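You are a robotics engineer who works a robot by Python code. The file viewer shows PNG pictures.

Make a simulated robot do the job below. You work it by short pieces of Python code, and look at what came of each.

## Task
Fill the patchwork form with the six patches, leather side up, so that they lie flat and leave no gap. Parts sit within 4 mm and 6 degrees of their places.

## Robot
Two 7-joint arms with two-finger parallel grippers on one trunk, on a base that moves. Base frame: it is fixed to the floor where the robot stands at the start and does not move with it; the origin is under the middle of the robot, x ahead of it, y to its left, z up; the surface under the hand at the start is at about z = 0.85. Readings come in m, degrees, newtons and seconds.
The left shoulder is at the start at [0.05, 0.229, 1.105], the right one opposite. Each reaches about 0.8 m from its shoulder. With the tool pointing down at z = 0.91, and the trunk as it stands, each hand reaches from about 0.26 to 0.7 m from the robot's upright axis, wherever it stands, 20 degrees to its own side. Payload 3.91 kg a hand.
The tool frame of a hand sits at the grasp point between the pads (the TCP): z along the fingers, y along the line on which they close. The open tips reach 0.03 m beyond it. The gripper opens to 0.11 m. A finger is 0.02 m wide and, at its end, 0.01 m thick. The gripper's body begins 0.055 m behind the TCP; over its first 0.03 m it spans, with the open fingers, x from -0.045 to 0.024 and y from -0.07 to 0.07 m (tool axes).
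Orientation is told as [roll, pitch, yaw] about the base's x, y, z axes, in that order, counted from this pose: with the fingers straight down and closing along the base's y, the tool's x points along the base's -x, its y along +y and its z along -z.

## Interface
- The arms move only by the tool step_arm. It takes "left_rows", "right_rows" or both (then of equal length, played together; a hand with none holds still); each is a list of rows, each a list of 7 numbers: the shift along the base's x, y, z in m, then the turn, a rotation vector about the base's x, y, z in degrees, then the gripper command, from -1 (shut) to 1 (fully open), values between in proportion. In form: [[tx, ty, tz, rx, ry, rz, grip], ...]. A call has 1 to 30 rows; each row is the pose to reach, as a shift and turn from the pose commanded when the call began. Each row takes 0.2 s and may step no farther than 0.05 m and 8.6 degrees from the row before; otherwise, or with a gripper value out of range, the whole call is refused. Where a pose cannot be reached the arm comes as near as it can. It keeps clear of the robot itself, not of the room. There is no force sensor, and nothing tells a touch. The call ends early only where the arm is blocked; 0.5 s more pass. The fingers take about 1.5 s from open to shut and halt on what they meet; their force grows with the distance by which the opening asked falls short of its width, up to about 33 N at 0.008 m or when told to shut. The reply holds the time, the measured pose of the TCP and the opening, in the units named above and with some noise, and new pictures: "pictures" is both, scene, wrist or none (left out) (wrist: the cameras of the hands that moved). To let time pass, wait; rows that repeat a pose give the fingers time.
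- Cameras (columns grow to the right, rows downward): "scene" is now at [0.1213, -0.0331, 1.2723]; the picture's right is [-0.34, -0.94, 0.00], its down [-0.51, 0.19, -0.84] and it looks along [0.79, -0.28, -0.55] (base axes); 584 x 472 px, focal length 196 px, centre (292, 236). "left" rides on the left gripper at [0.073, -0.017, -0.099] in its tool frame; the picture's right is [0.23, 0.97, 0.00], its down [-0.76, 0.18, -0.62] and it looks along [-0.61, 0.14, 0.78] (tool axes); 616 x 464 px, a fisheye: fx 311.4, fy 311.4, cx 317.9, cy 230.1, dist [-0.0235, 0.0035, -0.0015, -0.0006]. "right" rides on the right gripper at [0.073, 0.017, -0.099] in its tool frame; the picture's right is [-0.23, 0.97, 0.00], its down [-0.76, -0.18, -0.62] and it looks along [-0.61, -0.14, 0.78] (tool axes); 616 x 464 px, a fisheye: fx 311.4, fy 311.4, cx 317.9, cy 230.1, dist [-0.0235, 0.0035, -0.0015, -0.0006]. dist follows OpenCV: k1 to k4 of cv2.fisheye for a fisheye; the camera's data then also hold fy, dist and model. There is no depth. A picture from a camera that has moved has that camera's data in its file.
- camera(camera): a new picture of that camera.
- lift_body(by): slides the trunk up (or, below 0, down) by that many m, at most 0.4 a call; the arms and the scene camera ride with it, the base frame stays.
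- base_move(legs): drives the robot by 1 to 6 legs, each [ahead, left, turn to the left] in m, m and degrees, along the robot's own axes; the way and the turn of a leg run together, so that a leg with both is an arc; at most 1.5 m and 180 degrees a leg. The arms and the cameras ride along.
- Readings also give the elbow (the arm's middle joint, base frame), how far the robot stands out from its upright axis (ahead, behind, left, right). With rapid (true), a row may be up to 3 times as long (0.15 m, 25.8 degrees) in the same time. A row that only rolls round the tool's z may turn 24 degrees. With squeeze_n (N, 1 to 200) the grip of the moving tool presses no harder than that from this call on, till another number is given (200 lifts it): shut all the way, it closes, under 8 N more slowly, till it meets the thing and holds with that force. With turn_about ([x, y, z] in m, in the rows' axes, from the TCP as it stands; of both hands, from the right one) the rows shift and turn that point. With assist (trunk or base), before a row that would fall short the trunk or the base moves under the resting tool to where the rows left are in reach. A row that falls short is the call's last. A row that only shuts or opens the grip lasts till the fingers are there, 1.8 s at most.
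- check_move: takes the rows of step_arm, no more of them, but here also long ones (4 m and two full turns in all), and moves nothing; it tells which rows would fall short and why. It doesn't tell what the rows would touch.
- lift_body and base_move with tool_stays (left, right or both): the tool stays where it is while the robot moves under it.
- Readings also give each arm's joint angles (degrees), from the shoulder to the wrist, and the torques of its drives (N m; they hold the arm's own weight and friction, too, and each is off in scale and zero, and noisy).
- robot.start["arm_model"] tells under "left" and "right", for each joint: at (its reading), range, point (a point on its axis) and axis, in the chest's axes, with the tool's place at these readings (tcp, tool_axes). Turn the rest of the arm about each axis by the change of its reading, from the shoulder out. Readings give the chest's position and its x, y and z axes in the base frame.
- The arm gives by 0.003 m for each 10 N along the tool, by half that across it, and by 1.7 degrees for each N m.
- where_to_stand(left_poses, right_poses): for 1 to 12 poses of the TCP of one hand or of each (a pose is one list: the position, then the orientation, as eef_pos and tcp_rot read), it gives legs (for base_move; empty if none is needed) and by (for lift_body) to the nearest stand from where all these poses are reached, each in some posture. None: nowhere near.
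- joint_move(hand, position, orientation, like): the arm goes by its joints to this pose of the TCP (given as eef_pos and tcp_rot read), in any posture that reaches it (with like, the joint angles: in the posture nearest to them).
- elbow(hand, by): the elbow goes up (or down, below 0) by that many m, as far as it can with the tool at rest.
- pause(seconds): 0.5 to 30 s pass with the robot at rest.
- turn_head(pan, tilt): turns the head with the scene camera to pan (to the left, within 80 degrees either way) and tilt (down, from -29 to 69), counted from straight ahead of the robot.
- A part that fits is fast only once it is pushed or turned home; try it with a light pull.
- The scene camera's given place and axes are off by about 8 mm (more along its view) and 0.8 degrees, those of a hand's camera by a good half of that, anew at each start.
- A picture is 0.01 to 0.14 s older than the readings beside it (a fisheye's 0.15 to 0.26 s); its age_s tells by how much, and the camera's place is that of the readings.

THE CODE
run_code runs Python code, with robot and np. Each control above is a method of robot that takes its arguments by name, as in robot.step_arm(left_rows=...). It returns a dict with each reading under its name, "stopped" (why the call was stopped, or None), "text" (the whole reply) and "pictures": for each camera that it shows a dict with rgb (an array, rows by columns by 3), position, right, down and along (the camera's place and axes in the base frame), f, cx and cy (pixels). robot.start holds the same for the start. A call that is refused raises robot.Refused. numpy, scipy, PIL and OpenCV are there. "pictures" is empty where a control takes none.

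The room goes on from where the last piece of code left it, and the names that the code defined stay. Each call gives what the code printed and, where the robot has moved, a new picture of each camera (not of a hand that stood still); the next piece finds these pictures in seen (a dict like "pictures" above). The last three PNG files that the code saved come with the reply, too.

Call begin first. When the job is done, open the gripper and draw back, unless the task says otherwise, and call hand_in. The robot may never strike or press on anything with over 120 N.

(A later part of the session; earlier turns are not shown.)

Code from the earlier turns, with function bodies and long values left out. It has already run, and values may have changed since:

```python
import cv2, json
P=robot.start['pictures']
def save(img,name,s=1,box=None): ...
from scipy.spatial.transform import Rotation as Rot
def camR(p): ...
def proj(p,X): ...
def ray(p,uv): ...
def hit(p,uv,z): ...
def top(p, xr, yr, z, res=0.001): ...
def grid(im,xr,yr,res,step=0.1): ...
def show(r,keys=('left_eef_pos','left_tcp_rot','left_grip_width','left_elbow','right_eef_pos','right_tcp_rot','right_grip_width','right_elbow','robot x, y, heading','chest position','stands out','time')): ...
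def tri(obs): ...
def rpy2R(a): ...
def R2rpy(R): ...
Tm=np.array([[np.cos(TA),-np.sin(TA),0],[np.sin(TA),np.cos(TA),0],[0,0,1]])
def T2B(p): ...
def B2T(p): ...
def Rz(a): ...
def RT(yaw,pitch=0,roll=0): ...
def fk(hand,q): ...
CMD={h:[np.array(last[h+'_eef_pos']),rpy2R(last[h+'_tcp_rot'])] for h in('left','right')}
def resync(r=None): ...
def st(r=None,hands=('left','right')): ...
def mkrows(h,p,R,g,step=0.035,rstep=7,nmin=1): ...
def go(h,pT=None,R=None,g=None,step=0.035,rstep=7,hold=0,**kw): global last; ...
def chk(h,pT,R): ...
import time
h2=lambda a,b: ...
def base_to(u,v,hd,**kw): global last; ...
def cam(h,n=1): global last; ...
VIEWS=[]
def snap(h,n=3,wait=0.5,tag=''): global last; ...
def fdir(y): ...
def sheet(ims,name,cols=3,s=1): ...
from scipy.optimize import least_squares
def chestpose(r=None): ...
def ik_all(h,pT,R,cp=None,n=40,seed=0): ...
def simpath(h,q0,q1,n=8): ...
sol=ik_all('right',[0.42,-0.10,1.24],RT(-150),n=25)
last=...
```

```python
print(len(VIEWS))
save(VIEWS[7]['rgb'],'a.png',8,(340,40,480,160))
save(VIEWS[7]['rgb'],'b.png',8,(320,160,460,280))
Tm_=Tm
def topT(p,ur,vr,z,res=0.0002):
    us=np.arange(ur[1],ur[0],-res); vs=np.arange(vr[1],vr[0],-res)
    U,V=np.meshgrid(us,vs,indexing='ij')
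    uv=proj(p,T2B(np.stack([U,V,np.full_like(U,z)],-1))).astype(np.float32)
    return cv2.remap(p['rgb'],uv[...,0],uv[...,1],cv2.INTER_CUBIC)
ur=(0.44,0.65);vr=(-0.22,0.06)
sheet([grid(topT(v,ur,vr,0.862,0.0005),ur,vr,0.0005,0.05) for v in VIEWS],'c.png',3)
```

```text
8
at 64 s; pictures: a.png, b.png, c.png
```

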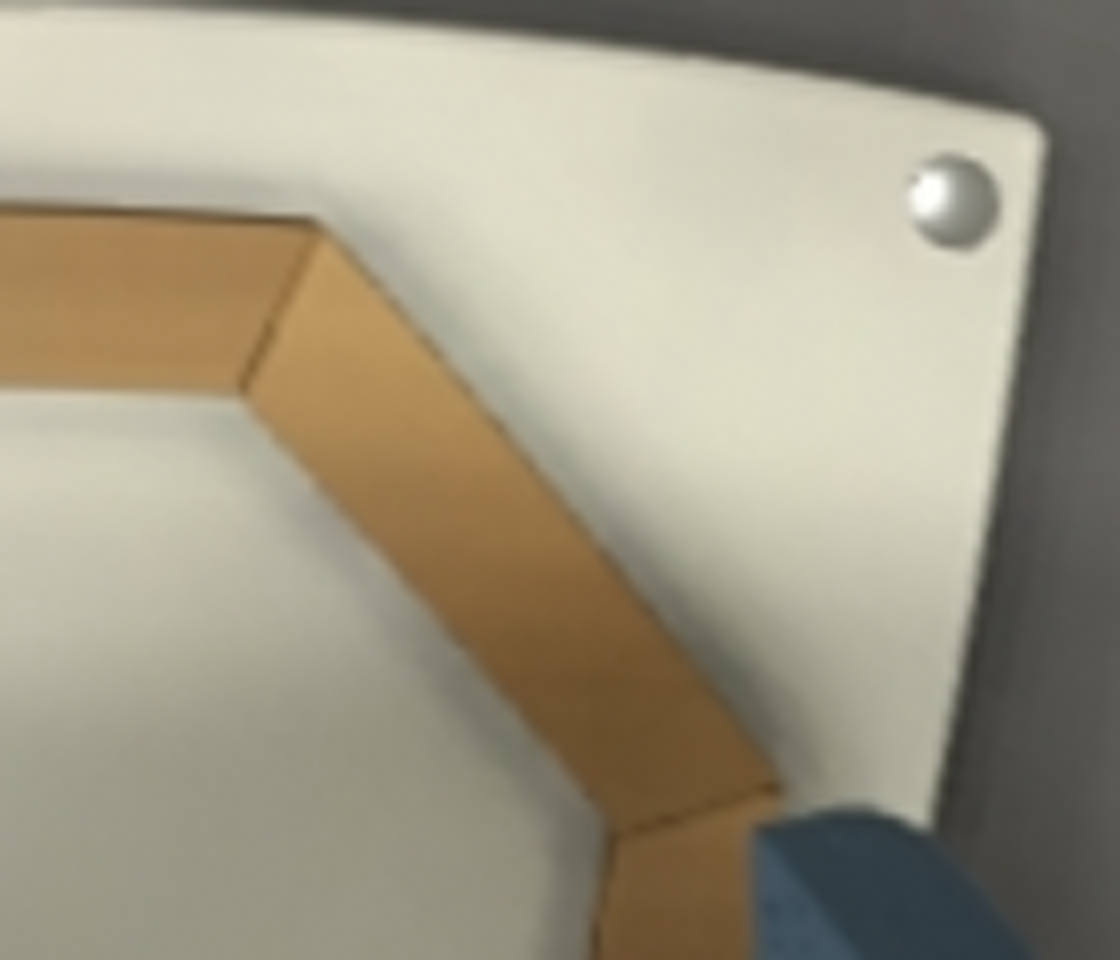

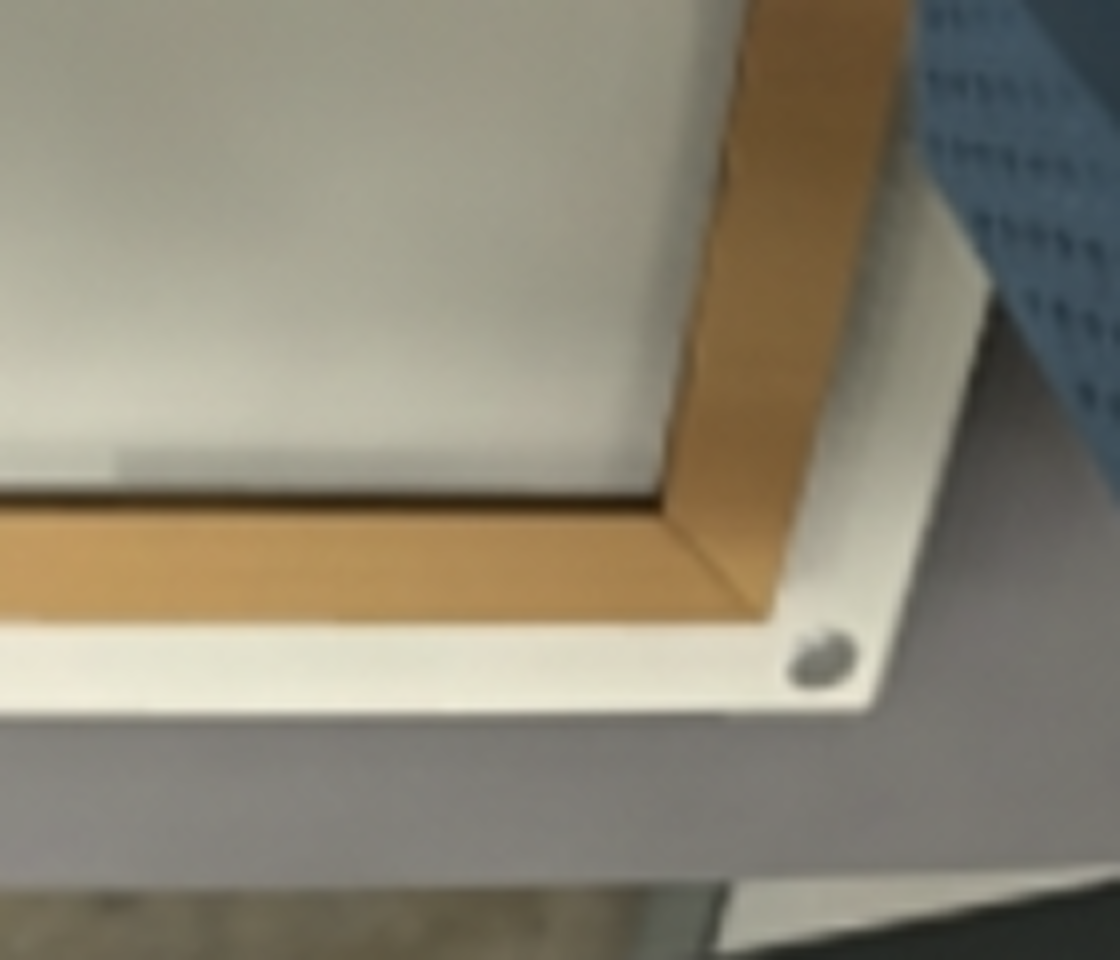

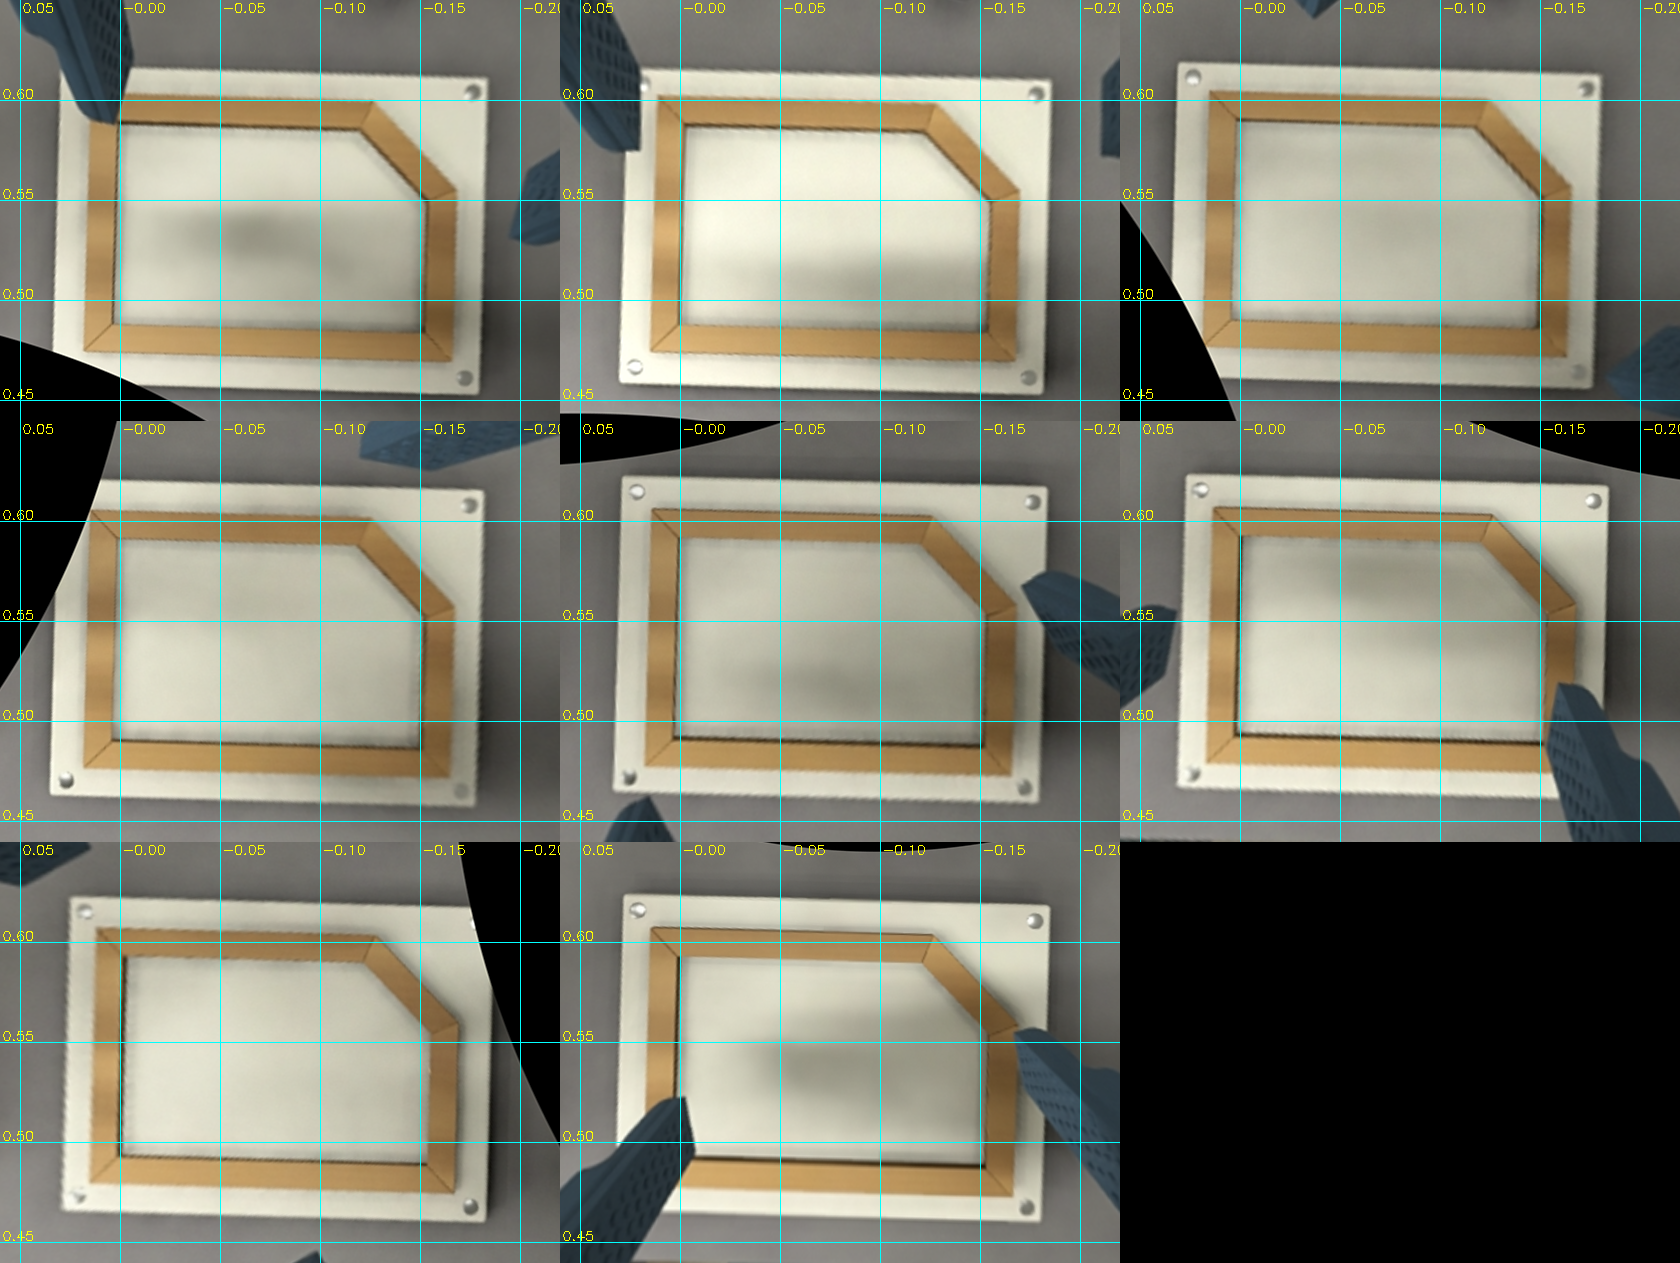

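```python
from scipy.ndimage import map_coordinates, gaussian_filter1d
MOUNT={'right':(np.array([0.073,0.017,-0.099]),None),'left':(np.array([0.073,-0.017,-0.099]),None)}
for h in MOUNT:
    Rt=rpy2R(robot.start[h+'_tcp_rot']); Rm=np.mean([v['R'].T@camR(v).T for v in VIEWS if v['hand']==h]+[Rt.T@camR(P[h]).T],0)
    U,_,Vt=np.linalg.svd(Rm); MOUNT[h]=(MOUNT[h][0],U@Vt)
print(MOUNT)
for v in VIEWS:
    print((v['R'].T@(v['position']-v['tcp'])).round(4),(v['cmd'][1].T@(v['position']-v['cmd'][0])).round(4),((v['tcp']-v['cmd'][0])*1000).round(1),Rot.from_matrix(v['R']@v['cmd'][1].T).as_rotvec(degrees=True).round(2),Rot.from_matrix(camR(v).T@(v['cmd'][1]@MOUNT['right'][1]).T).as_rotvec(degrees=True).round(2))
DM={'right':np.zeros(6),'left':np.zeros(6)}  # mount correction: shift (tool axes, m), rotvec (tool axes, rad)
def toolpose(v):
    Rm=MOUNT[v['hand']][1]; Rc=camR(v).T@Rm.T; pc=v['position']-Rc@MOUNT[v['hand']][0]
    R=Rot.from_matrix([Rc,v['R'],v['cmd'][1]]).mean([1,1,0.7]).as_matrix()
    return (pc+v['tcp']+v['cmd'][0])/3,R
def mkcam(v,dm=None,dv=None):
    h=v['hand']; dm=DM[h] if dm is None else dm
    if 'tp' not in v: v['tp']=toolpose(v)
    t,R=v['tp']; dv=v.get('dv',np.zeros(6)) if dv is None else dv
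    t=t+dv[:3]; R=Rot.from_rotvec(dv[3:]).as_matrix()@R
    c=dict(v); c['position']=t+R@(MOUNT[h][0]+dm[:3]); Rc=R@Rot.from_rotvec(dm[3:]).as_matrix()@MOUNT[h][1]
    c['right'],c['down'],c['along']=Rc.T; c['t']=t;c['Rt']=R
    return c
def sample(img,uv):
    return np.stack([map_coordinates(img[...,k].astype(float),[uv[...,1],uv[...,0]],order=1,mode='nearest') for k in range(3)],-1)
def area(Q): return 0.5*np.sum(Q[:,0]*np.roll(Q[:,1],-1)-Q[:,1]*np.roll(Q[:,0],-1))
def P3(Q,z): Q=np.asarray(Q); return T2B(np.concatenate([Q,np.full(Q.shape[:-1]+(1,),z)],-1))
def edge_obs(c,A,B,wv,win,n=14,m=0.1,test=None,mingrad=4):
    # A,B base-frame ends; feature = rgb.wv falls from the left of A->B (seen from above) to its right
    s=np.linspace(m,1-m,n)[:,None]; X=A+(B-A)*s; uv=proj(c,X); t=proj(c,X+(B-A)*0.01)-uv; t/=np.linalg.norm(t,axis=1,keepdims=True)
    nn=np.stack([-t[:,1],t[:,0]],1); out3=np.cross(B-A,c.get('up',[0,0,1.])); out3/=np.linalg.norm(out3)
    nn*=np.sign(np.sum(nn*(proj(c,X+out3*0.001)-uv),1))[:,None]
    o=np.arange(-win-3,win+3.01,0.25); res=[]
    G=uv[:,None,None,:]+nn[:,None,None,:]*o[None,:,None,None]+t[:,None,None,:]*np.array([-1.5,-.5,.5,1.5])[None,None,:,None]
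    col=sample(c['rgb'],G).mean(2); f=col@np.array(wv,float); g=-gaussian_filter1d(f,2.5,axis=1,order=1)*4
    for i in range(n):
        if not(4<uv[i,0]<611 and 4<uv[i,1]<459) or np.hypot(*(uv[i]-[318,230]))>320: continue
        k=12+np.argmax(g[i,12:-12])
        if g[i,k]<mingrad or k<=12 or k>=len(o)-13: continue
        if test and not test(col[i,k-11],col[i,k+11]): continue
        d=0.5*(g[i,k-1]-g[i,k+1])/(g[i,k-1]-2*g[i,k]+g[i,k+1])
        res.append(uv[i]+nn[i]*(o[k]+0.25*d))
    return np.array(res).reshape(-1,2)
def line_res(c,A,B,uv):
    n=np.cross(A-c['position'],B-c['position']); n/=np.linalg.norm(n); return ray(c,uv)@n*c['f']
FORM={'in':np.array([[0.490,0.002],[0.486,-0.153],[0.552,-0.154],[0.587,-0.121],[0.590,0.0]]),
 'out':np.array([[0.477,0.016],[0.472,-0.166],[0.557,-0.168],[0.601,-0.127],[0.605,0.014]]),
 'pl':np.array([[0.463,0.032],[0.457,-0.179],[0.614,-0.183],[0.620,0.029]]),'zr':0.862,'zp':0.859}
print([area(FORM[k]) for k in('in','out','pl')])
wood=lambda a:a[0]>1.45*a[2] and a[0]>70
white=lambda a:a.min()>85 and a[0]<1.3*a[2] and a[1]>a[2]*0.93
grey=lambda a:a.min()>35 and a.max()<1.2*a.min()
def form_obs(c,F,win,keys=('in','out','pl'),bottom=False):
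    obs=[]; cT=B2T(c['position'])
    for key in keys:
        Q=FORM[key] if F is None else F[key]; z=F['zp'] if key=='pl' else F['zr']; N=len(Q)
        for i in range(N):
            a,b=Q[i],Q[(i+1)%N]; e=b-a; side=(e[0]*(cT[1]-a[1])-e[1]*(cT[0]-a[0]))/np.linalg.norm(e)  # >0 camera over the inside
            n=int(np.clip(np.linalg.norm(e)/0.007,5,18))
            if key=='in':
                if side<0.012: uv=edge_obs(c,P3(a,z),P3(b,z),[0,.3,.7],win,n,test=lambda i_,o_:white(i_) and wood(o_)); zk='zr'
                elif side>0.07: uv=edge_obs(c,P3(a,F['zp']),P3(b,F['zp']),[0,.3,.7],win,n,test=lambda i_,o_:white(i_) and o_[0]>1.3*o_[2]); zk='zp'
                else: continue
            elif key=='out':
                if side<-0.005: continue
                uv=edge_obs(c,P3(a,z),P3(b,z),[0,-.3,-.7],win,n,test=lambda i_,o_:wood(i_) and white(o_)); zk='zr'
            else:
                if side<0.0: continue
                uv=edge_obs(c,P3(a,z),P3(b,z),[.33,.33,.33],win,n,test=lambda i_,o_:white(i_) and grey(o_)); zk='zp'
            if len(uv): obs.append((key,i,zk,uv))
    return obs
def form_res(c,F,obs):
    return np.concatenate([line_res(c,P3(F[k][i],F[zk]),P3(F[k][(i+1)%len(F[k])],F[zk]),uv) for k,i,zk,uv in obs]+[np.zeros(0)])
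def packF(F): return np.r_[F['in'].ravel(),F['out'].ravel(),F['pl'].ravel(),F['zr'],F['zp']]
def unpackF(x): return {'in':x[:10].reshape(5,2),'out':x[10:20].reshape(5,2),'pl':x[20:28].reshape(4,2),'zr':x[28],'zp':x[29]}
SV=np.array([.0006]*3+[np.radians(.12)]*3)
def BA(views,wins=(9,5,2.5,2),hands=('right',),fixF=False):
    global FORM
    for win in wins:
        OB=[form_obs(mkcam(v),FORM,win) for v in views]
        x0=np.r_[packF(FORM),DM['right'],DM['left'],np.concatenate([v.get('dv',np.zeros(6)) for v in views])]; F0=packF(FORM)
        def f(x):
            F=unpackF(x[:30]); dm={'right':x[30:36],'left':x[36:42]}; out=[]
            for j,v in enumerate(views):
                dv=x[42+6*j:48+6*j]; rr=form_res(mkcam(v,dm[v['hand']],dv),F,OB[j])/0.4
                out+= [np.sign(rr)*np.sqrt(2*np.log1p(rr**2/2)),dv/SV]
            out+=[x[30:42]/np.array(([.006]*3+[.012]*3)*2),(x[:30]-F0)/(1e-6 if fixF else 0.02)]
            return np.concatenate(out)
        s=least_squares(f,x0,x_scale=1e-3,max_nfev=15); x=s.x
        FORM=unpackF(x[:30].copy()); DM['right']=x[30:36].copy(); DM['left']=x[36:42].copy()
        for j,v in enumerate(views): v['dv']=x[42+6*j:48+6*j].copy()
        rr=np.concatenate([form_res(mkcam(v),FORM,o) for v,o in zip(views,OB)]); print(win,len(rr),np.median(abs(rr)),rr.std())
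    C=np.sqrt(np.diag(np.linalg.inv(s.jac.T@s.jac))); print('sd',(C[28:42]*1000).round(2))
t0=time.time(); BA(VIEWS); print(time.time()-t0)
print(FORM); print(DM['right'][:3]*1000,np.degrees(DM['right'][3:]))
for v in VIEWS: print((v['dv'][:3]*1000).round(2),np.degrees(v['dv'][3:]).round(2))
Q=FORM['in']; print(np.linalg.norm(np.roll(Q,-1,0)-Q,axis=1), np.degrees(np.arctan2(*(np.roll(Q,-1,0)-Q).T[::-1])))
```

```text
{'right': (array([ 0.073,  0.017, -0.099]), array([[-2.26566163e-01, -7.61355710e-01, -6.07458029e-01],
       [ 9.73995625e-01, -1.77451705e-01, -1.40866658e-01],
       [-5.44828708e-04, -6.23577081e-01,  7.81761682e-01]])), 'left': (array([ 0.073, -0.017, -0.099]), array([[ 0.22518401, -0.76162738, -0.60763138],
       [ 0.97431515,  0.17696478,  0.13926037],
       [ 0.00146485, -0.62338367,  0.78191473]]))}
[ 0.0739  0.0184 -0.1008] [ 0.0756  0.0182 -0.1008] [-1.2  0.5  0.3] [-0.11 -0.16 -0.  ] [-0.11 -0.15 -0.1 ]
[ 0.0742  0.0156 -0.0994] [ 0.075   0.0163 -0.0996] [-0.1  1.   0.4] [-0.07 -0.19  0.1 ] [-0.02 -0.2   0.16]
[ 0.0741  0.0188 -0.0983] [ 0.0744  0.0195 -0.0995] [0.6 0.4 1.3] [-0.13  0.06  0.1 ] [-0.11  0.1  -0.02]
[ 0.0728  0.0182 -0.1008] [ 0.0749  0.0173 -0.1003] [ 0.4  1.7 -0.2] [-0.22  0.01  0.2 ] [-0.2   0.06  0.12]
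[ 0.0726  0.0165 -0.0998] [ 0.0743  0.016  -0.1005] [1.2 1.  1. ] [0.16 0.23 0.1 ] [0.03 0.24 0.18]
[ 0.0735  0.0168 -0.0986] [ 0.0728  0.0155 -0.0992] [0.2 1.4 0.5] [-0.05 -0.09  0.  ] [-0.07 -0.07  0.07]
[ 0.0727  0.0149 -0.0988] [ 0.0724  0.0155 -0.0997] [-0.6  0.4  1.1] [ 0.12 -0.08 -0.  ] [ 0.14 -0.11 -0.01]
[ 0.0731  0.0173 -0.1008] [ 0.073   0.0173 -0.1013] [0.1 0.1 0.4] [-0.01 -0.1  -0.1 ] [ 0.03 -0.06 -0.  ]
[np.float64(0.014922999999999999), np.float64(0.022456), np.float64(0.03322649999999999)]
9 1332 0.1182726530716352 0.2526004404024557
5 1311 0.1211858120141694 0.2722976085432357
2.5 1311 0.12243172492161099 0.25437197471916434
2 1310 0.1222258457853807 0.24785964583475334
sd [ 5.75  5.76  0.86  1.04  5.52  1.12  1.04 11.05  6.    6.    6.   12.
 12.   12.  ]
157.92987871170044
{'in': array([[ 4.91893847e-01, -5.57572721e-05],
       [ 4.88427126e-01, -1.51244501e-01],
       [ 5.52532050e-01, -1.53011928e-01],
       [ 5.87253640e-01, -1.19874857e-01],
       [ 5.90154660e-01, -2.30576150e-03]]), 'out': array([[ 0.47850187,  0.01415955],
       [ 0.47397785, -0.16510436],
       [ 0.55777132, -0.16714573],
       [ 0.60094922, -0.12615822],
       [ 0.60412513,  0.01122685]]), 'pl': array([[ 0.46404907,  0.0303199 ],
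       [ 0.4587412 , -0.17985754],
       [ 0.61450979, -0.18350149],
       [ 0.61938955,  0.02630256]]), 'zr': np.float64(0.8685380804503475), 'zp': np.float64(0.8653714880859378)}
[-1.71298619 -0.32702882 -0.5261484 ] [ 0.01349512 -0.46209103 -0.22725868]
[ 0.3  -0.33 -0.34] [-0.09  0.   -0.03]
[-0.34  0.34  0.61] [-0.02 -0.13  0.01]
[-0.3   0.19 -0.05] [-0.08  0.04 -0.05]
[ 0.23 -0.08 -0.43] [-0.13 -0.06  0.04]
[ 0.32  0.02 -0.24] [-0.   -0.05  0.02]
[ 0.17 -0.5   0.23] [-0.03 -0.05  0.03]
[ 0.51  0.27 -0.16] [-0.03  0.05 -0.09]
[-0.89  0.09  0.38] [ 0.03 -0.19  0.06]
[0.15122848 0.06412928 0.0479964  0.11760488 0.09828657] [-91.31354812  -1.5792933   43.6623702   88.58651218 178.68825408]
at 64 s; pictures: none, as the robot has not moved
```

```python
print(chk('left',[0.36,0.55,1.33],RT(70)))
go('left',[0.36,0.55,1.33],RT(70)); st()
go('right',[0.52,-0.02,1.22],RT(-90)); st()
base_to(0.22,0.13,12)
```

```text
every row is in reach
left T [0.3589 0.5493 1.3293] rpyT [ 0.1  0.  70.2] w 0.1101 elbT [0.209 0.771 1.38 ] q [136.5, 65.7, -92.5, 116.9, -52.3, 115.4, -50.3]
right T [ 0.4303 -0.0498  1.239 ] rpyT [-1.000e-01  1.000e-01 -1.502e+02] w 0.1101 elbT [ 0.208 -0.242  1.368] q [137.5, 68.3, -115.4, 114.5, -66.9, 100.6, 14.8]
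chestT [0.061 0.266 1.274] hdgT 0.2 t 66.4
left T [0.3591 0.5492 1.3292] rpyT [ 0.3  0.1 70. ] w 0.1101 elbT [0.212 0.771 1.383] q [136.3, 65.7, -92.6, 117.1, -52.4, 115.3, -50.4]
right T [ 0.5198 -0.0194  1.2201] rpyT [  0.    0.3 -89.8] w 0.1101 elbT [ 0.284 -0.203  1.376] q [122.9, 54.0, -110.1, 97.3, -70.4, 94.6, -49.3]
chestT [0.062 0.268 1.277] hdgT 0.2 t 68.6
left T [0.4546 0.4693 1.3294] rpyT [ 0.   0.1 81.6] w 0.1101 elbT [0.264 0.657 1.379] q [136.3, 65.9, -92.5, 117.2, -52.5, 115.1, -50.5]
right T [ 0.7258 -0.0563  1.2197] rpyT [  0.1   0.1 -78.4] w 0.1101 elbT [ 0.532 -0.28   1.381] q [123.0, 53.9, -110.1, 97.3, -70.3, 94.7, -49.1]
chestT [0.22  0.132 1.277] hdgT 11.6 t 71.5
[0.528, 0.295, 0.567, 0.537]
at 72 s; pictures: scene, right, left
```

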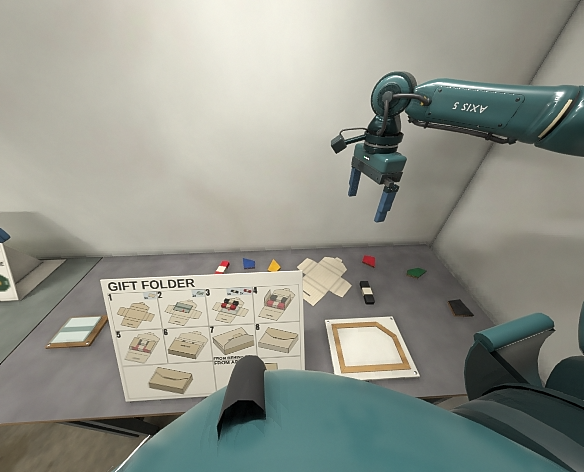

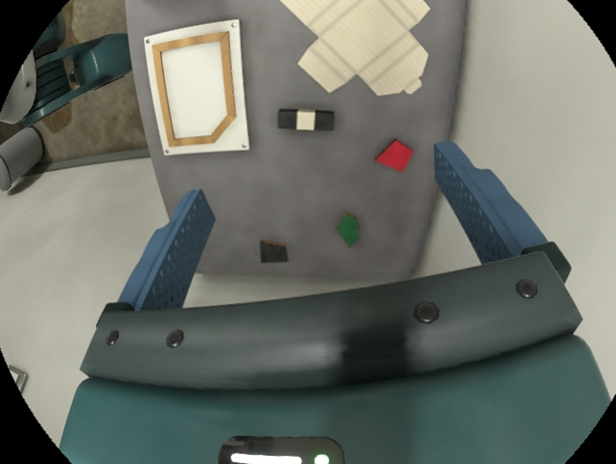

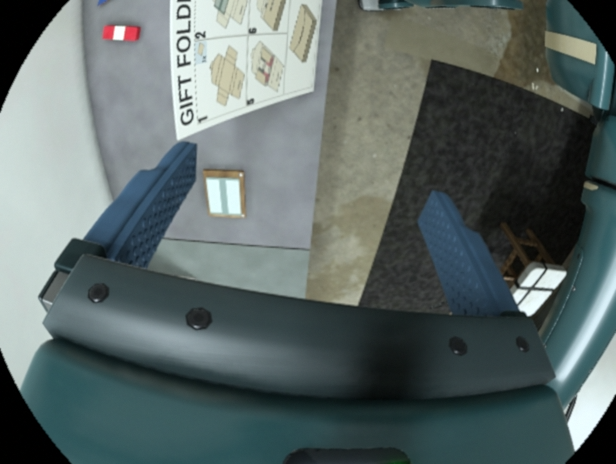

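```python
p=snap('right',tag='over'); ur=(0.38,1.0);vr=(-0.56,0.1)
save(grid(topT(mkcam(p),ur,vr,0.859,0.0006),ur,vr,0.0006,0.05),'a.png')
def RW(yaw,pitch=0,roll=0): return RT(yaw,pitch,roll)
for pos,R in (([0.60,-0.09,1.08],RT(-60,0)),([0.52,-0.06,1.0],RT(-30,25)),([0.50,-0.10,0.97],RT(-30,-18)),([0.54,-0.06,1.0],RT(-60,0,25)),([0.54,-0.10,1.0],RT(-100,10,-25))):
    print(chk('right',pos,R))
    go('right',pos,R); st(hands=['right']); snap('right',n=1,tag='form')
sheet([v['rgb'][:320] for v in VIEWS[-5:]],'b.png',2,1)
```

```text
every row is in reach
right T [ 0.6009 -0.0898  1.0787] rpyT [  0.1   0.  -60.1] w 0.1101 elbT [ 0.459 -0.353  1.307] q [112.8, 76.0, -117.3, 131.9, -89.4, 82.5, -53.6]
chestT [0.219 0.131 1.28 ] hdgT 11.6 t 74.2
every row is in reach
right T [ 0.5199 -0.0612  1.0003] rpyT [  0.   24.9 -29.6] w 0.1101 elbT [ 0.466 -0.351  1.283] q [97.2, 75.5, -122.0, 129.8, -78.5, 68.4, -91.7]
chestT [0.219 0.131 1.28 ] hdgT 11.6 t 76.8
right hand would fall short: row 1 (row 1: joint 4 at its end (1 is at the shoulder); short by 0.026 m and 20.0 degrees; the last pose is in reach with the trunk moved by -0.35 m; with assist the robot looks for a place from which the rows are in reach)
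!! None 0.0256
time: 79.0
left_eef_pos: [0.5878, 0.2851, 1.3297]
left_tcp_rot: [0.0, 0.0, 61.6]
left_grip_width: 0.1101
left_joint angles: [136.5, 65.6, -92.3, 116.8, -52.3, 115.4, -50.5]
left_joint torques: [6.63, -3.89, 4.41, -2.81, 0.1, -0.04, 0.06]
left_elbow: [0.4753, 0.525, 1.3804]
right_eef_pos: [0.4536, -0.2519, 0.9827]
right_tcp_rot: [-0.3, 1.9, -49.7]
right_grip_width: 0.1101
right_joint angles: [95.7,
Traceback (most recent call last):
  File "code20", line 7, in <module>
    go('right',pos,R); st(hands=['right']); snap('right',n=1,tag='form')
    ~~^^^^^^^^^^^^^^^
  File "code5", line 47, in go
    print('!!',r['stopped'],round(err,4)); print(r['text'][:400]); CMD[h]=[np.array(r[h+'_eef_pos']),rpy2R(r[h+'_tcp_rot'])]; raise RuntimeError('move fell short')
                                                                                                                              ^^^^^^^^^^^^^^^^^^^^^^^^^^^^^^^^^^^^^
RuntimeError: move fell short
at 79 s; pictures: scene, right, a.png
```

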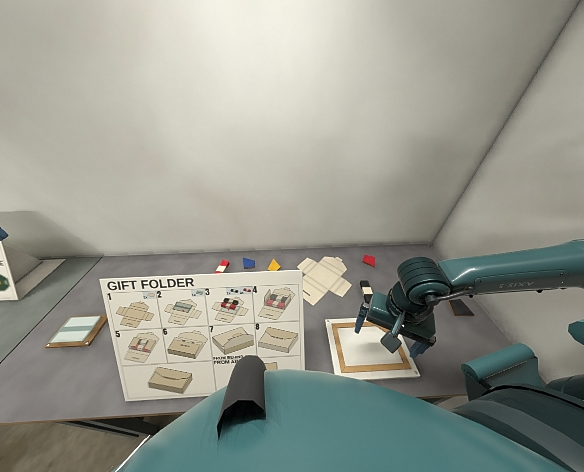

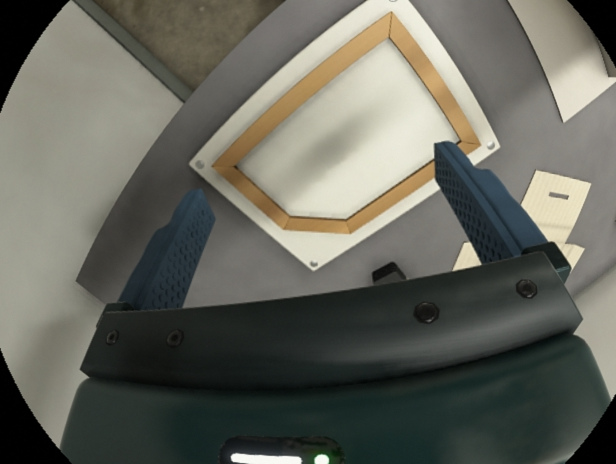

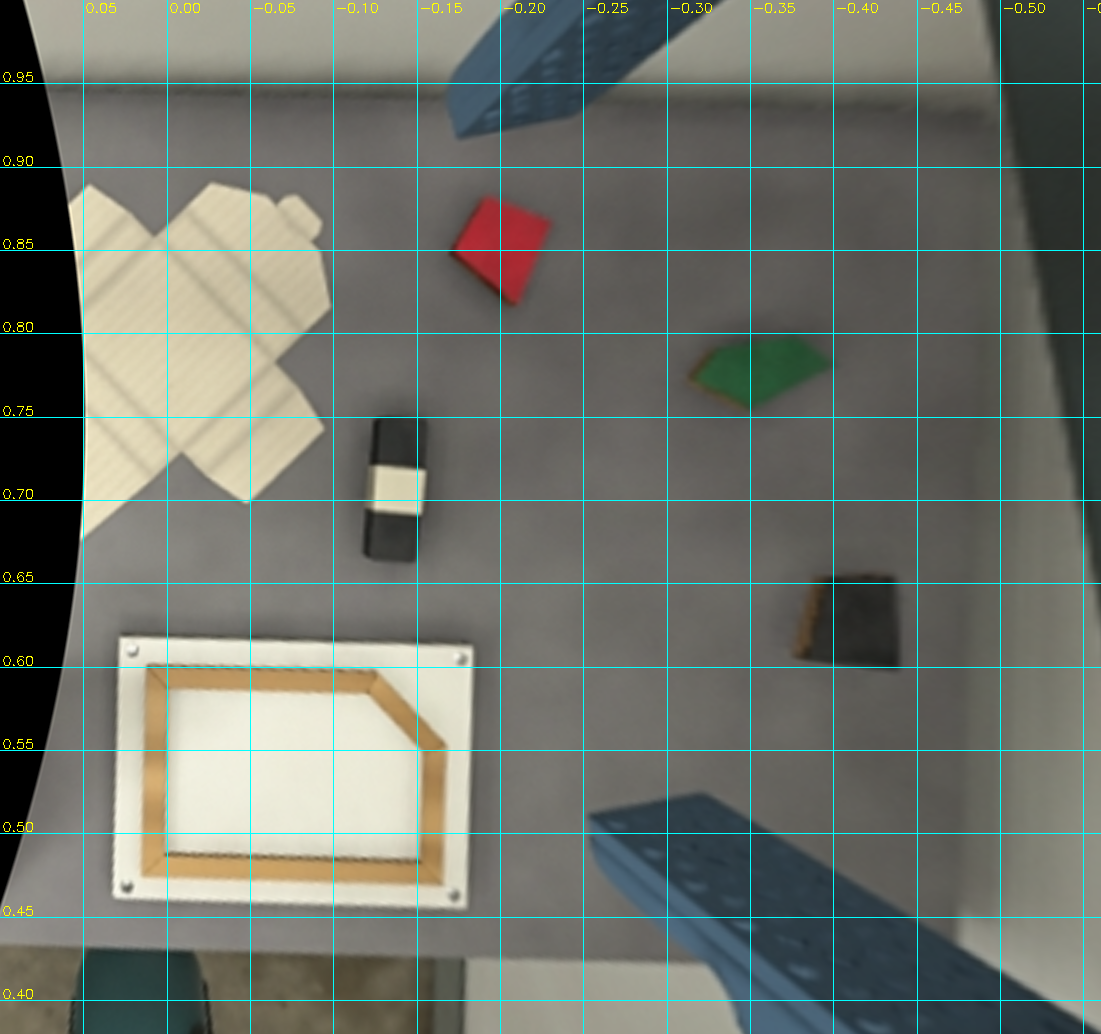

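```python
def goc(h,pT,R=None,**kw):
    R=CMD[h][1] if R is None else R; pT=B2T(CMD[h][0]) if pT is None else np.array(pT,float)
    t=chk(h,pT,R)
    if 'every row is in reach' not in t: print('SKIP',pT,t); return False
    go(h,pT,R,**kw); return True
CMD['right']=[T2B([0.52,-0.08,1.0]),RT(-30)] if False else CMD['right']
goc('right',[0.55,-0.08,1.02],RT(-50)); resync(); print(B2T(CMD['right'][0]))
for pos,R in (([0.55,-0.06,1.0],RT(-60,0,25)),([0.56,-0.08,1.0],RT(-100,10,-25)),([0.545,-0.08,0.98],RT(-170,-30,0)),([0.535,-0.08,0.98],RT(-170,20,0))):
    if goc('right',pos,R): st(hands=['right']); snap('right',n=1,tag='form')
sheet([v['rgb'][:320] for v in VIEWS[-6:]],'b.png',2,1)
```

```text
[ 0.54964029 -0.0795068   1.0204    ]
SKIP [ 0.55 -0.06  1.  ] right hand would fall short: row 1 (row 1: joint 4 at its end (1 is at the shoulder); short by 0.02 m and 18.0 degrees; the last pose is in reach with the trunk moved by -0.3 m; with assist the robot looks for a place from which the rows are in reach)
right T [ 0.5588 -0.0806  1.0013] rpyT [-25.4  10.1 -99.8] w 0.1101 elbT [ 0.467 -0.353  1.272] q [92.9, 75.6, -114.7, 120.2, -72.3, 73.9, -33.3]
chestT [0.22  0.131 1.275] hdgT 11.6 t 81.9
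right T [ 0.5452 -0.081   0.9794] rpyT [  -0.3  -30.  -169.8] w 0.1101 elbT [ 0.527 -0.309  1.281] q [92.3, 62.1, -120.5, 117.4, -77.2, 81.3, 51.8]
chestT [0.219 0.132 1.282] hdgT 11.6 t 85.8
SKIP [ 0.535 -0.08   0.98 ] right hand would fall short: row 1 (row 1: joint 4 at its end (1 is at the shoulder); short by 0.003 m and 12.0 degrees; the last pose is in reach with the trunk moved by -0.3 m; with assist the robot looks for a place from which the rows are in reach)
at 87 s; pictures: scene, right, b.png
```

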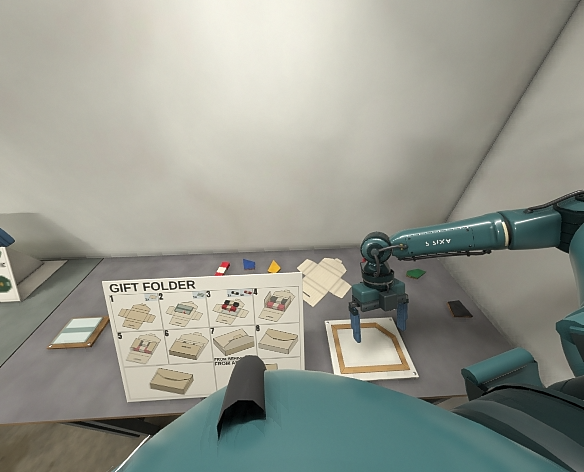

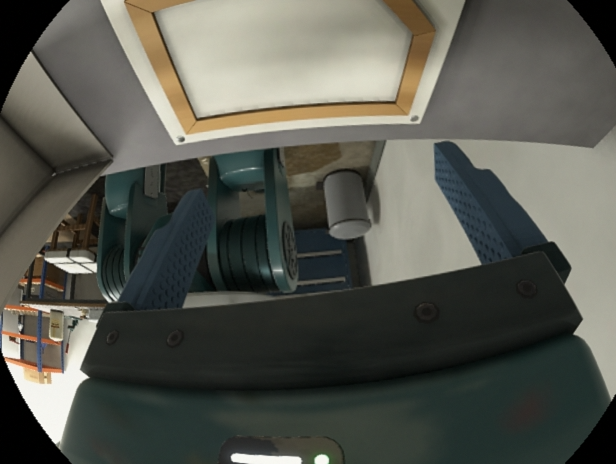

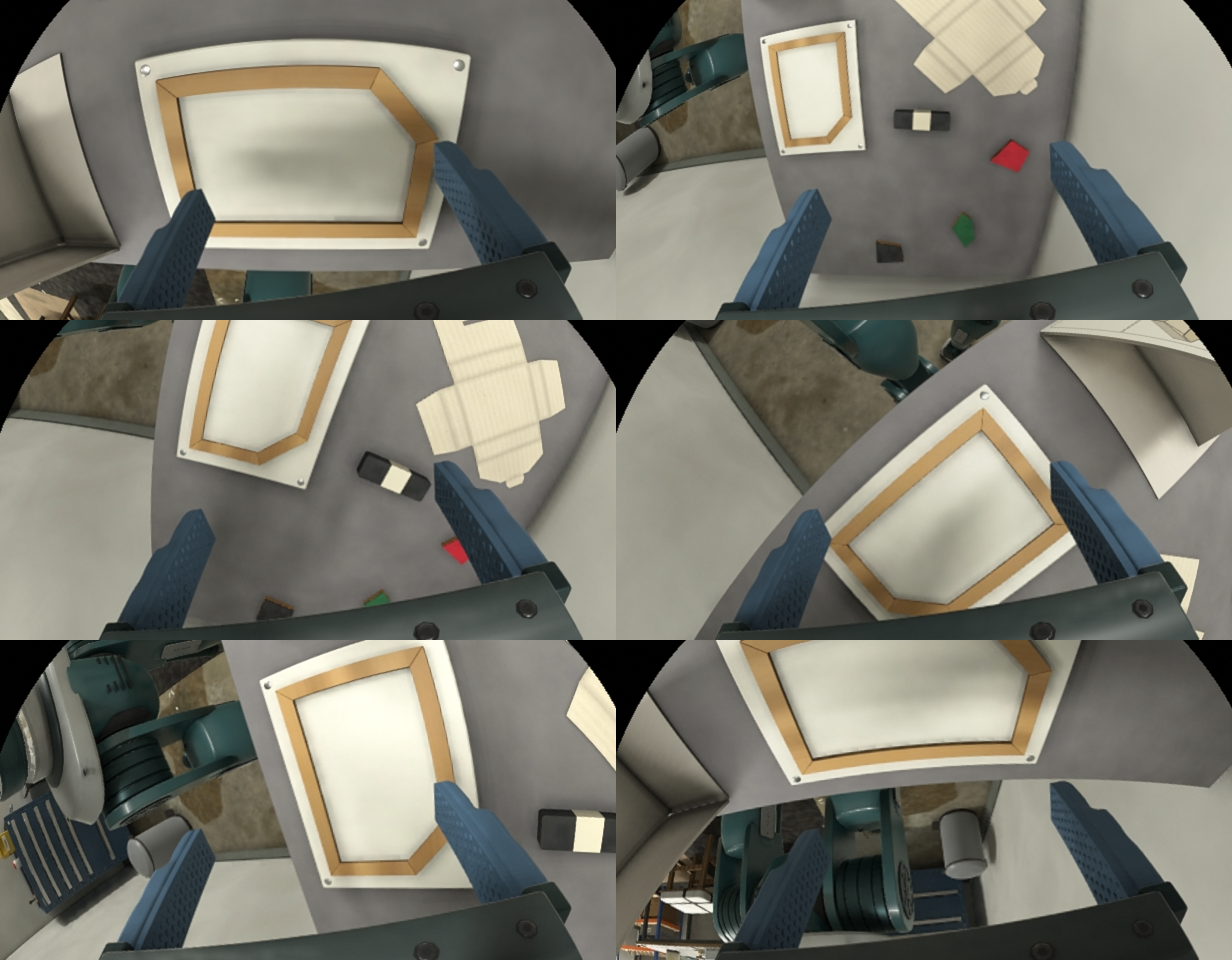

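```python
def wallv(u): return -0.477-0.023*(u-0.43)
def backu(v): return 0.945+0.02*v
def elb_clear(r=None):
    e=B2T((r or last)['right_elbow']); return e[1]-wallv(e[0])
def sgo(pT,R=None,h='right',seg=0.06,rseg=45,**kw):
    global last
    R=CMD[h][1].copy() if R is None else R; pT=B2T(CMD[h][0]) if pT is None else np.array(pT,float)
    t=chk(h,pT,R)
    if 'every row is in reach' not in t: raise RuntimeError('unreachable '+t)
    p0=B2T(CMD[h][0]); Rs=CMD[h][1].copy(); rv=Rot.from_matrix(R@Rs.T).as_rotvec(degrees=True)
    n=max(1,int(np.ceil(max(np.linalg.norm(pT-p0)/seg,np.linalg.norm(rv)/rseg))))
    for k in range(1,n+1):
        go(h,p0+(pT-p0)*k/n,Rot.from_rotvec(rv*k/n,degrees=True).as_matrix()@Rs,**kw)
        if h=='right' and elb_clear()<0.11:
            last=robot.elbow(hand='right',by=0.04); print('elbow up',round(elb_clear(),3))
            if elb_clear()<0.10: raise RuntimeError('elbow near wall')
    return last
sgo([0.60,-0.10,1.02],RT(-130)); sgo([0.72,-0.14,1.0],RT(-40)); st(hands=['right'])
sgo([0.80,-0.18,0.94],RT(-25)); st(hands=['right']); p=snap('right',tag='red'); 
sgo([0.82,-0.19,0.94],RT(-90)); st(hands=['right']); p2=snap('right',tag='red')
sheet([p['rgb'][:320],p2['rgb'][:320]],'a.png',1,2)
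```

```text
right T [ 0.7199 -0.1403  0.998 ] rpyT [ -0.3   0.2 -39.6] w 0.1101 elbT [ 0.508 -0.326  1.288] q [96.0, 66.9, -115.0, 100.7, -91.1, 70.8, -95.2]
chestT [0.219 0.131 1.284] hdgT 11.6 t 93.7
right T [ 0.7997 -0.1791  0.9394] rpyT [ -0.3   0.4 -24.9] w 0.1101 elbT [ 0.552 -0.283  1.263] q [86.6, 55.2, -115.1, 71.5, -82.3, 63.4, -128.5]
chestT [0.219 0.131 1.283] hdgT 11.6 t 95.5
right T [ 0.8197 -0.1903  0.9411] rpyT [  0.    0.3 -89.9] w 0.1101 elbT [ 0.56  -0.271  1.263] q [88.7, 52.3, -118.7, 64.6, -76.6, 63.1, -69.2]
chestT [0.22  0.132 1.276] hdgT 11.6 t 99.2
at 100 s; pictures: scene, right, a.png
```

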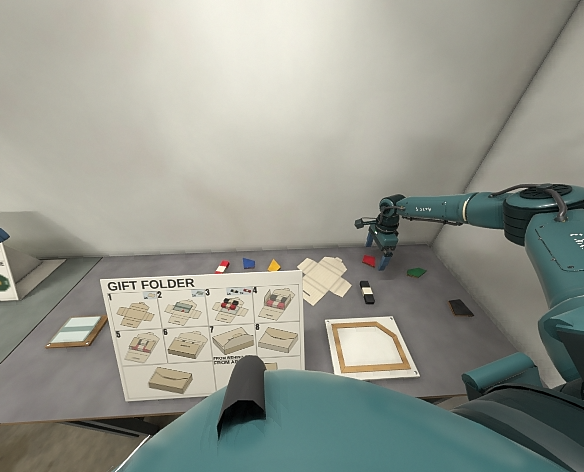

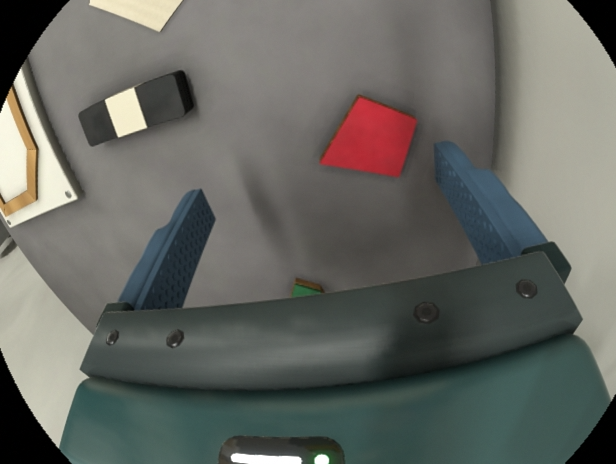

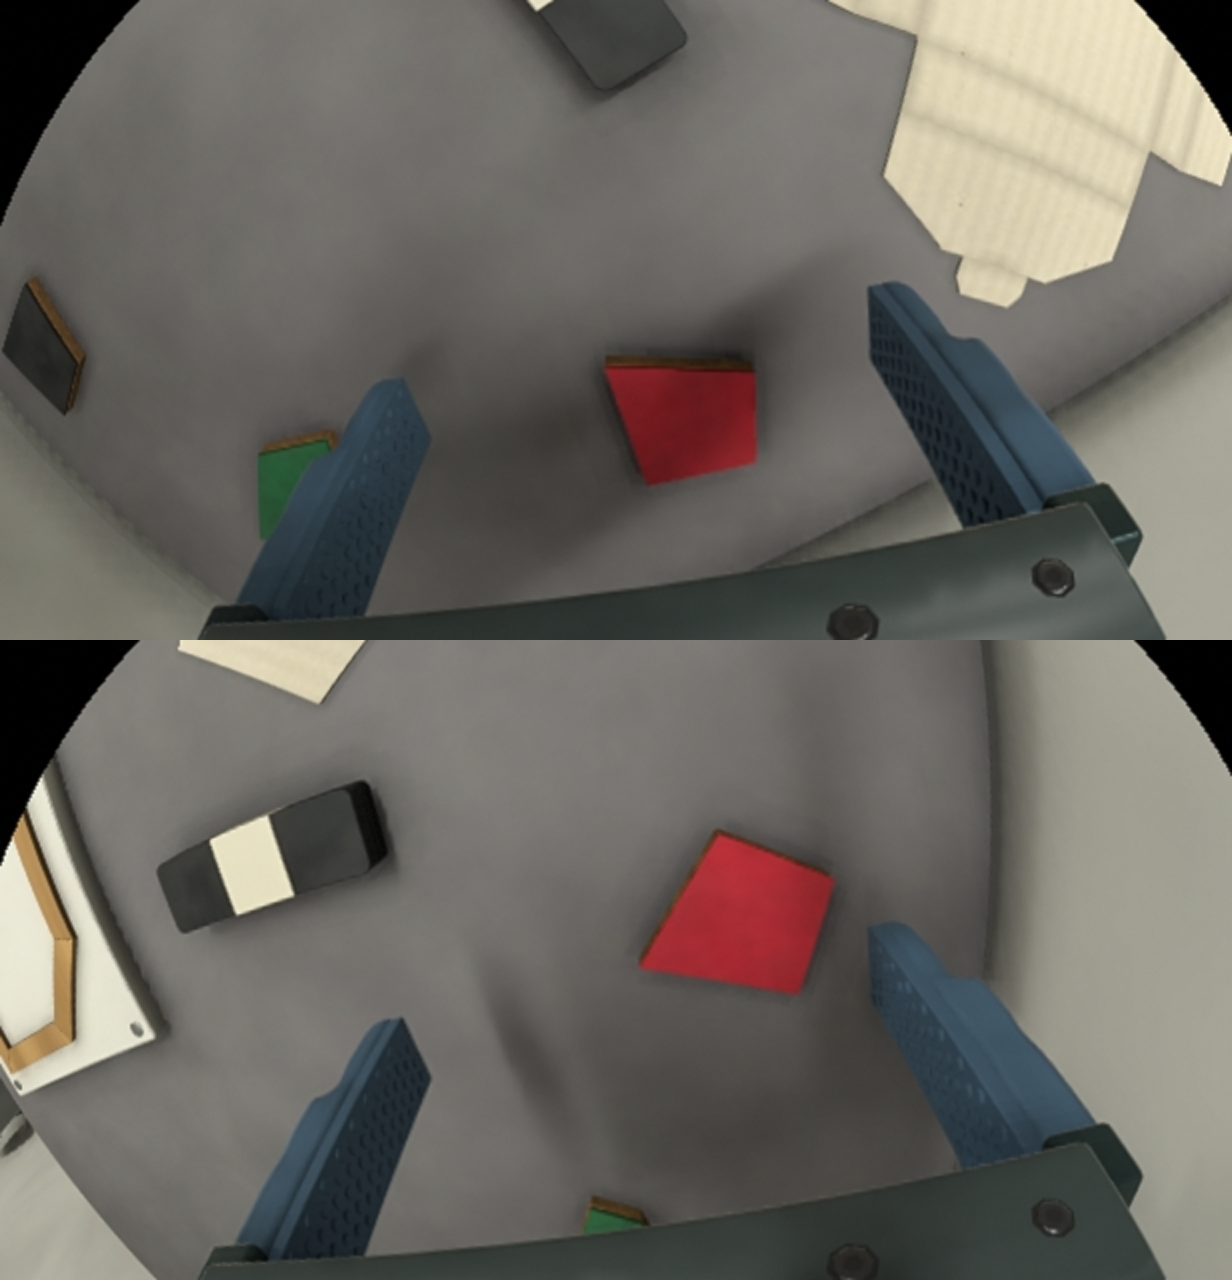

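```python
ims=[]
for pos,yaw,tag in (([0.78,-0.32,0.94],-90,'green'),([0.76,-0.33,0.94],-150,'green'),([0.745,-0.33,0.94],-45,'green'),([0.655,-0.355,0.94],-110,'black'),([0.62,-0.355,0.94],-70,'black')):
    sgo(pos,RT(yaw)); st(hands=['right']); p=snap('right',tag=tag); ims.append(p['rgb'][:320])
sheet(ims,'a.png',2,1.3)
```

```text
right T [ 0.7788 -0.3214  0.9414] rpyT [ -0.    0.4 -89.7] w 0.1101 elbT [ 0.51  -0.324  1.263] q [89.0, 66.0, -120.2, 62.4, -74.4, 62.6, -86.0]
chestT [0.22  0.132 1.276] hdgT 11.6 t 102.6
right T [ 0.7589 -0.331   0.9395] rpyT [   0.     0.3 -149.8] w 0.1101 elbT [ 0.493 -0.337  1.268] q [89.8, 70.0, -121.4, 67.0, -76.2, 60.9, -25.0]
chestT [0.219 0.131 1.281] hdgT 11.6 t 106.5
right T [ 0.7444 -0.3307  0.9386] rpyT [  0.1   0.1 -44.8] w 0.1101 elbT [ 0.477 -0.348  1.267] q [84.3, 73.2, -113.6, 70.8, -81.2, 62.2, -127.9]
chestT [0.219 0.132 1.286] hdgT 11.6 t 112.9
elbow up 0.112
elbow up 0.093
Traceback (most recent call last):
  File "code23", line 4, in <module>
    sgo(pos,RT(yaw)); st(hands=['right']); p=snap('right',tag=tag); ims.append(p['rgb'][:320])
    ~~~^^^^^^^^^^^^^
  File "code22", line 17, in sgo
    if elb_clear()<0.10: raise RuntimeError('elbow near wall')
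                         ^^^^^^^^^^^^^^^^^^^^^^^^^^^^^^^^^^^^^
RuntimeError: elbow near wall
at 121 s; pictures: scene, right
```

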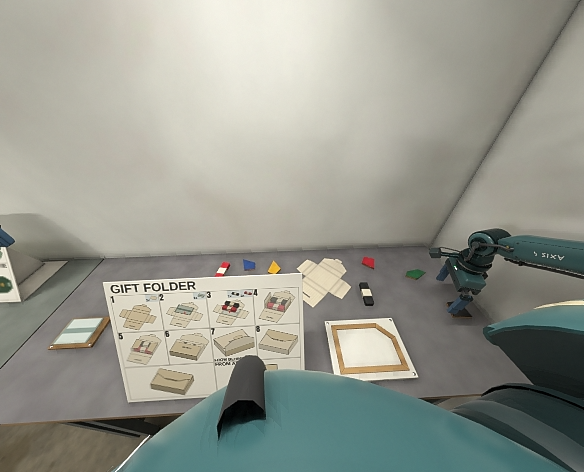

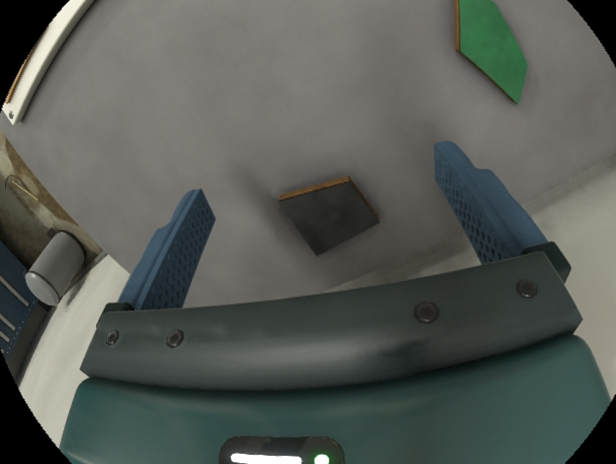

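```python
print(last['text']); p=snap('right',tag='black'); ims.append(p['rgb'][:320])
def base_keep(u,v,hd):
    global last
    x,y,h=last['robot x, y, heading']; d=Rz(-h)[:2,:2]@(T2B([u,v,0])[:2]-[x,y]); legs=[]
    if np.linalg.norm(d)>0.003: legs.append([float(d[0]),float(d[1]),0.])
    if abs(hd-20-h)>0.5: legs.append([0.,0.,float(hd-20-h)])
    last=robot.base_move(legs=legs,tool_stays='right'); resync(); st()
sgo([0.655,-0.33,0.98]); base_keep(0.20,0.20,12)
sgo([0.635,-0.355,0.935],RT(-70)); st(hands=['right']); print(elb_clear()); p=snap('right',tag='black'); ims.append(p['rgb'][:320])
sheet(ims,'a.png',2,1.3)
```

```text
time: 121.4
left_eef_pos: [0.5876, 0.2848, 1.3328]
left_tcp_rot: [0.1, 0.0, 61.6]
left_grip_width: 0.1101
left_joint angles: [135.9, 66.4, -92.8, 118.2, -53.0, 114.5, -50.5]
left_joint torques: [6.66, -4.25, 4.5, -2.48, 0.13, -0.06, 0.04]
left_elbow: [0.4718, 0.5269, 1.3852]
right_eef_pos: [0.4928, -0.5594, 0.9389]
right_tcp_rot: [-0.2, 0.1, -129.7]
right_grip_width: 0.1101
right_joint angles: [52.6, 90.3, -82.1, 88.9, -88.9, 60.6, -60.2]
right_joint torques: [14.15, 8.52, -1.06, 0.6, 0.09, -0.03, 0.06]
right_elbow: [0.24, -0.495, 1.2769]
right hand out of reach, approached as far as the arm can: row 1
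trunk travel left (down, up): [-0.506, -0.003]
robot x, y, heading: [0.2512, 0.047, -8.4]
stands out: [0.405, 0.295, 0.568, 0.616]
chest position: [0.2511, 0.0488, 1.2858]
chest axes: [[0.9896, -0.1441, 0.0], [0.1441, 0.9896, 0.0], [0.0, 0.0, 1.0]]
head pan, tilt: [-15.0, 40.0]
elbow up 0.098
Traceback (most recent call last):
  File "code24", line 9, in <module>
    sgo([0.655,-0.33,0.98]); base_keep(0.20,0.20,12)
    ~~~^^^^^^^^^^^^^^^^^^^^
  File "code22", line 17, in sgo
    if elb_clear()<0.10: raise RuntimeError('elbow near wall')
                         ^^^^^^^^^^^^^^^^^^^^^^^^^^^^^^^^^^^^^
RuntimeError: elbow near wall
at 125 s; pictures: scene, right
```

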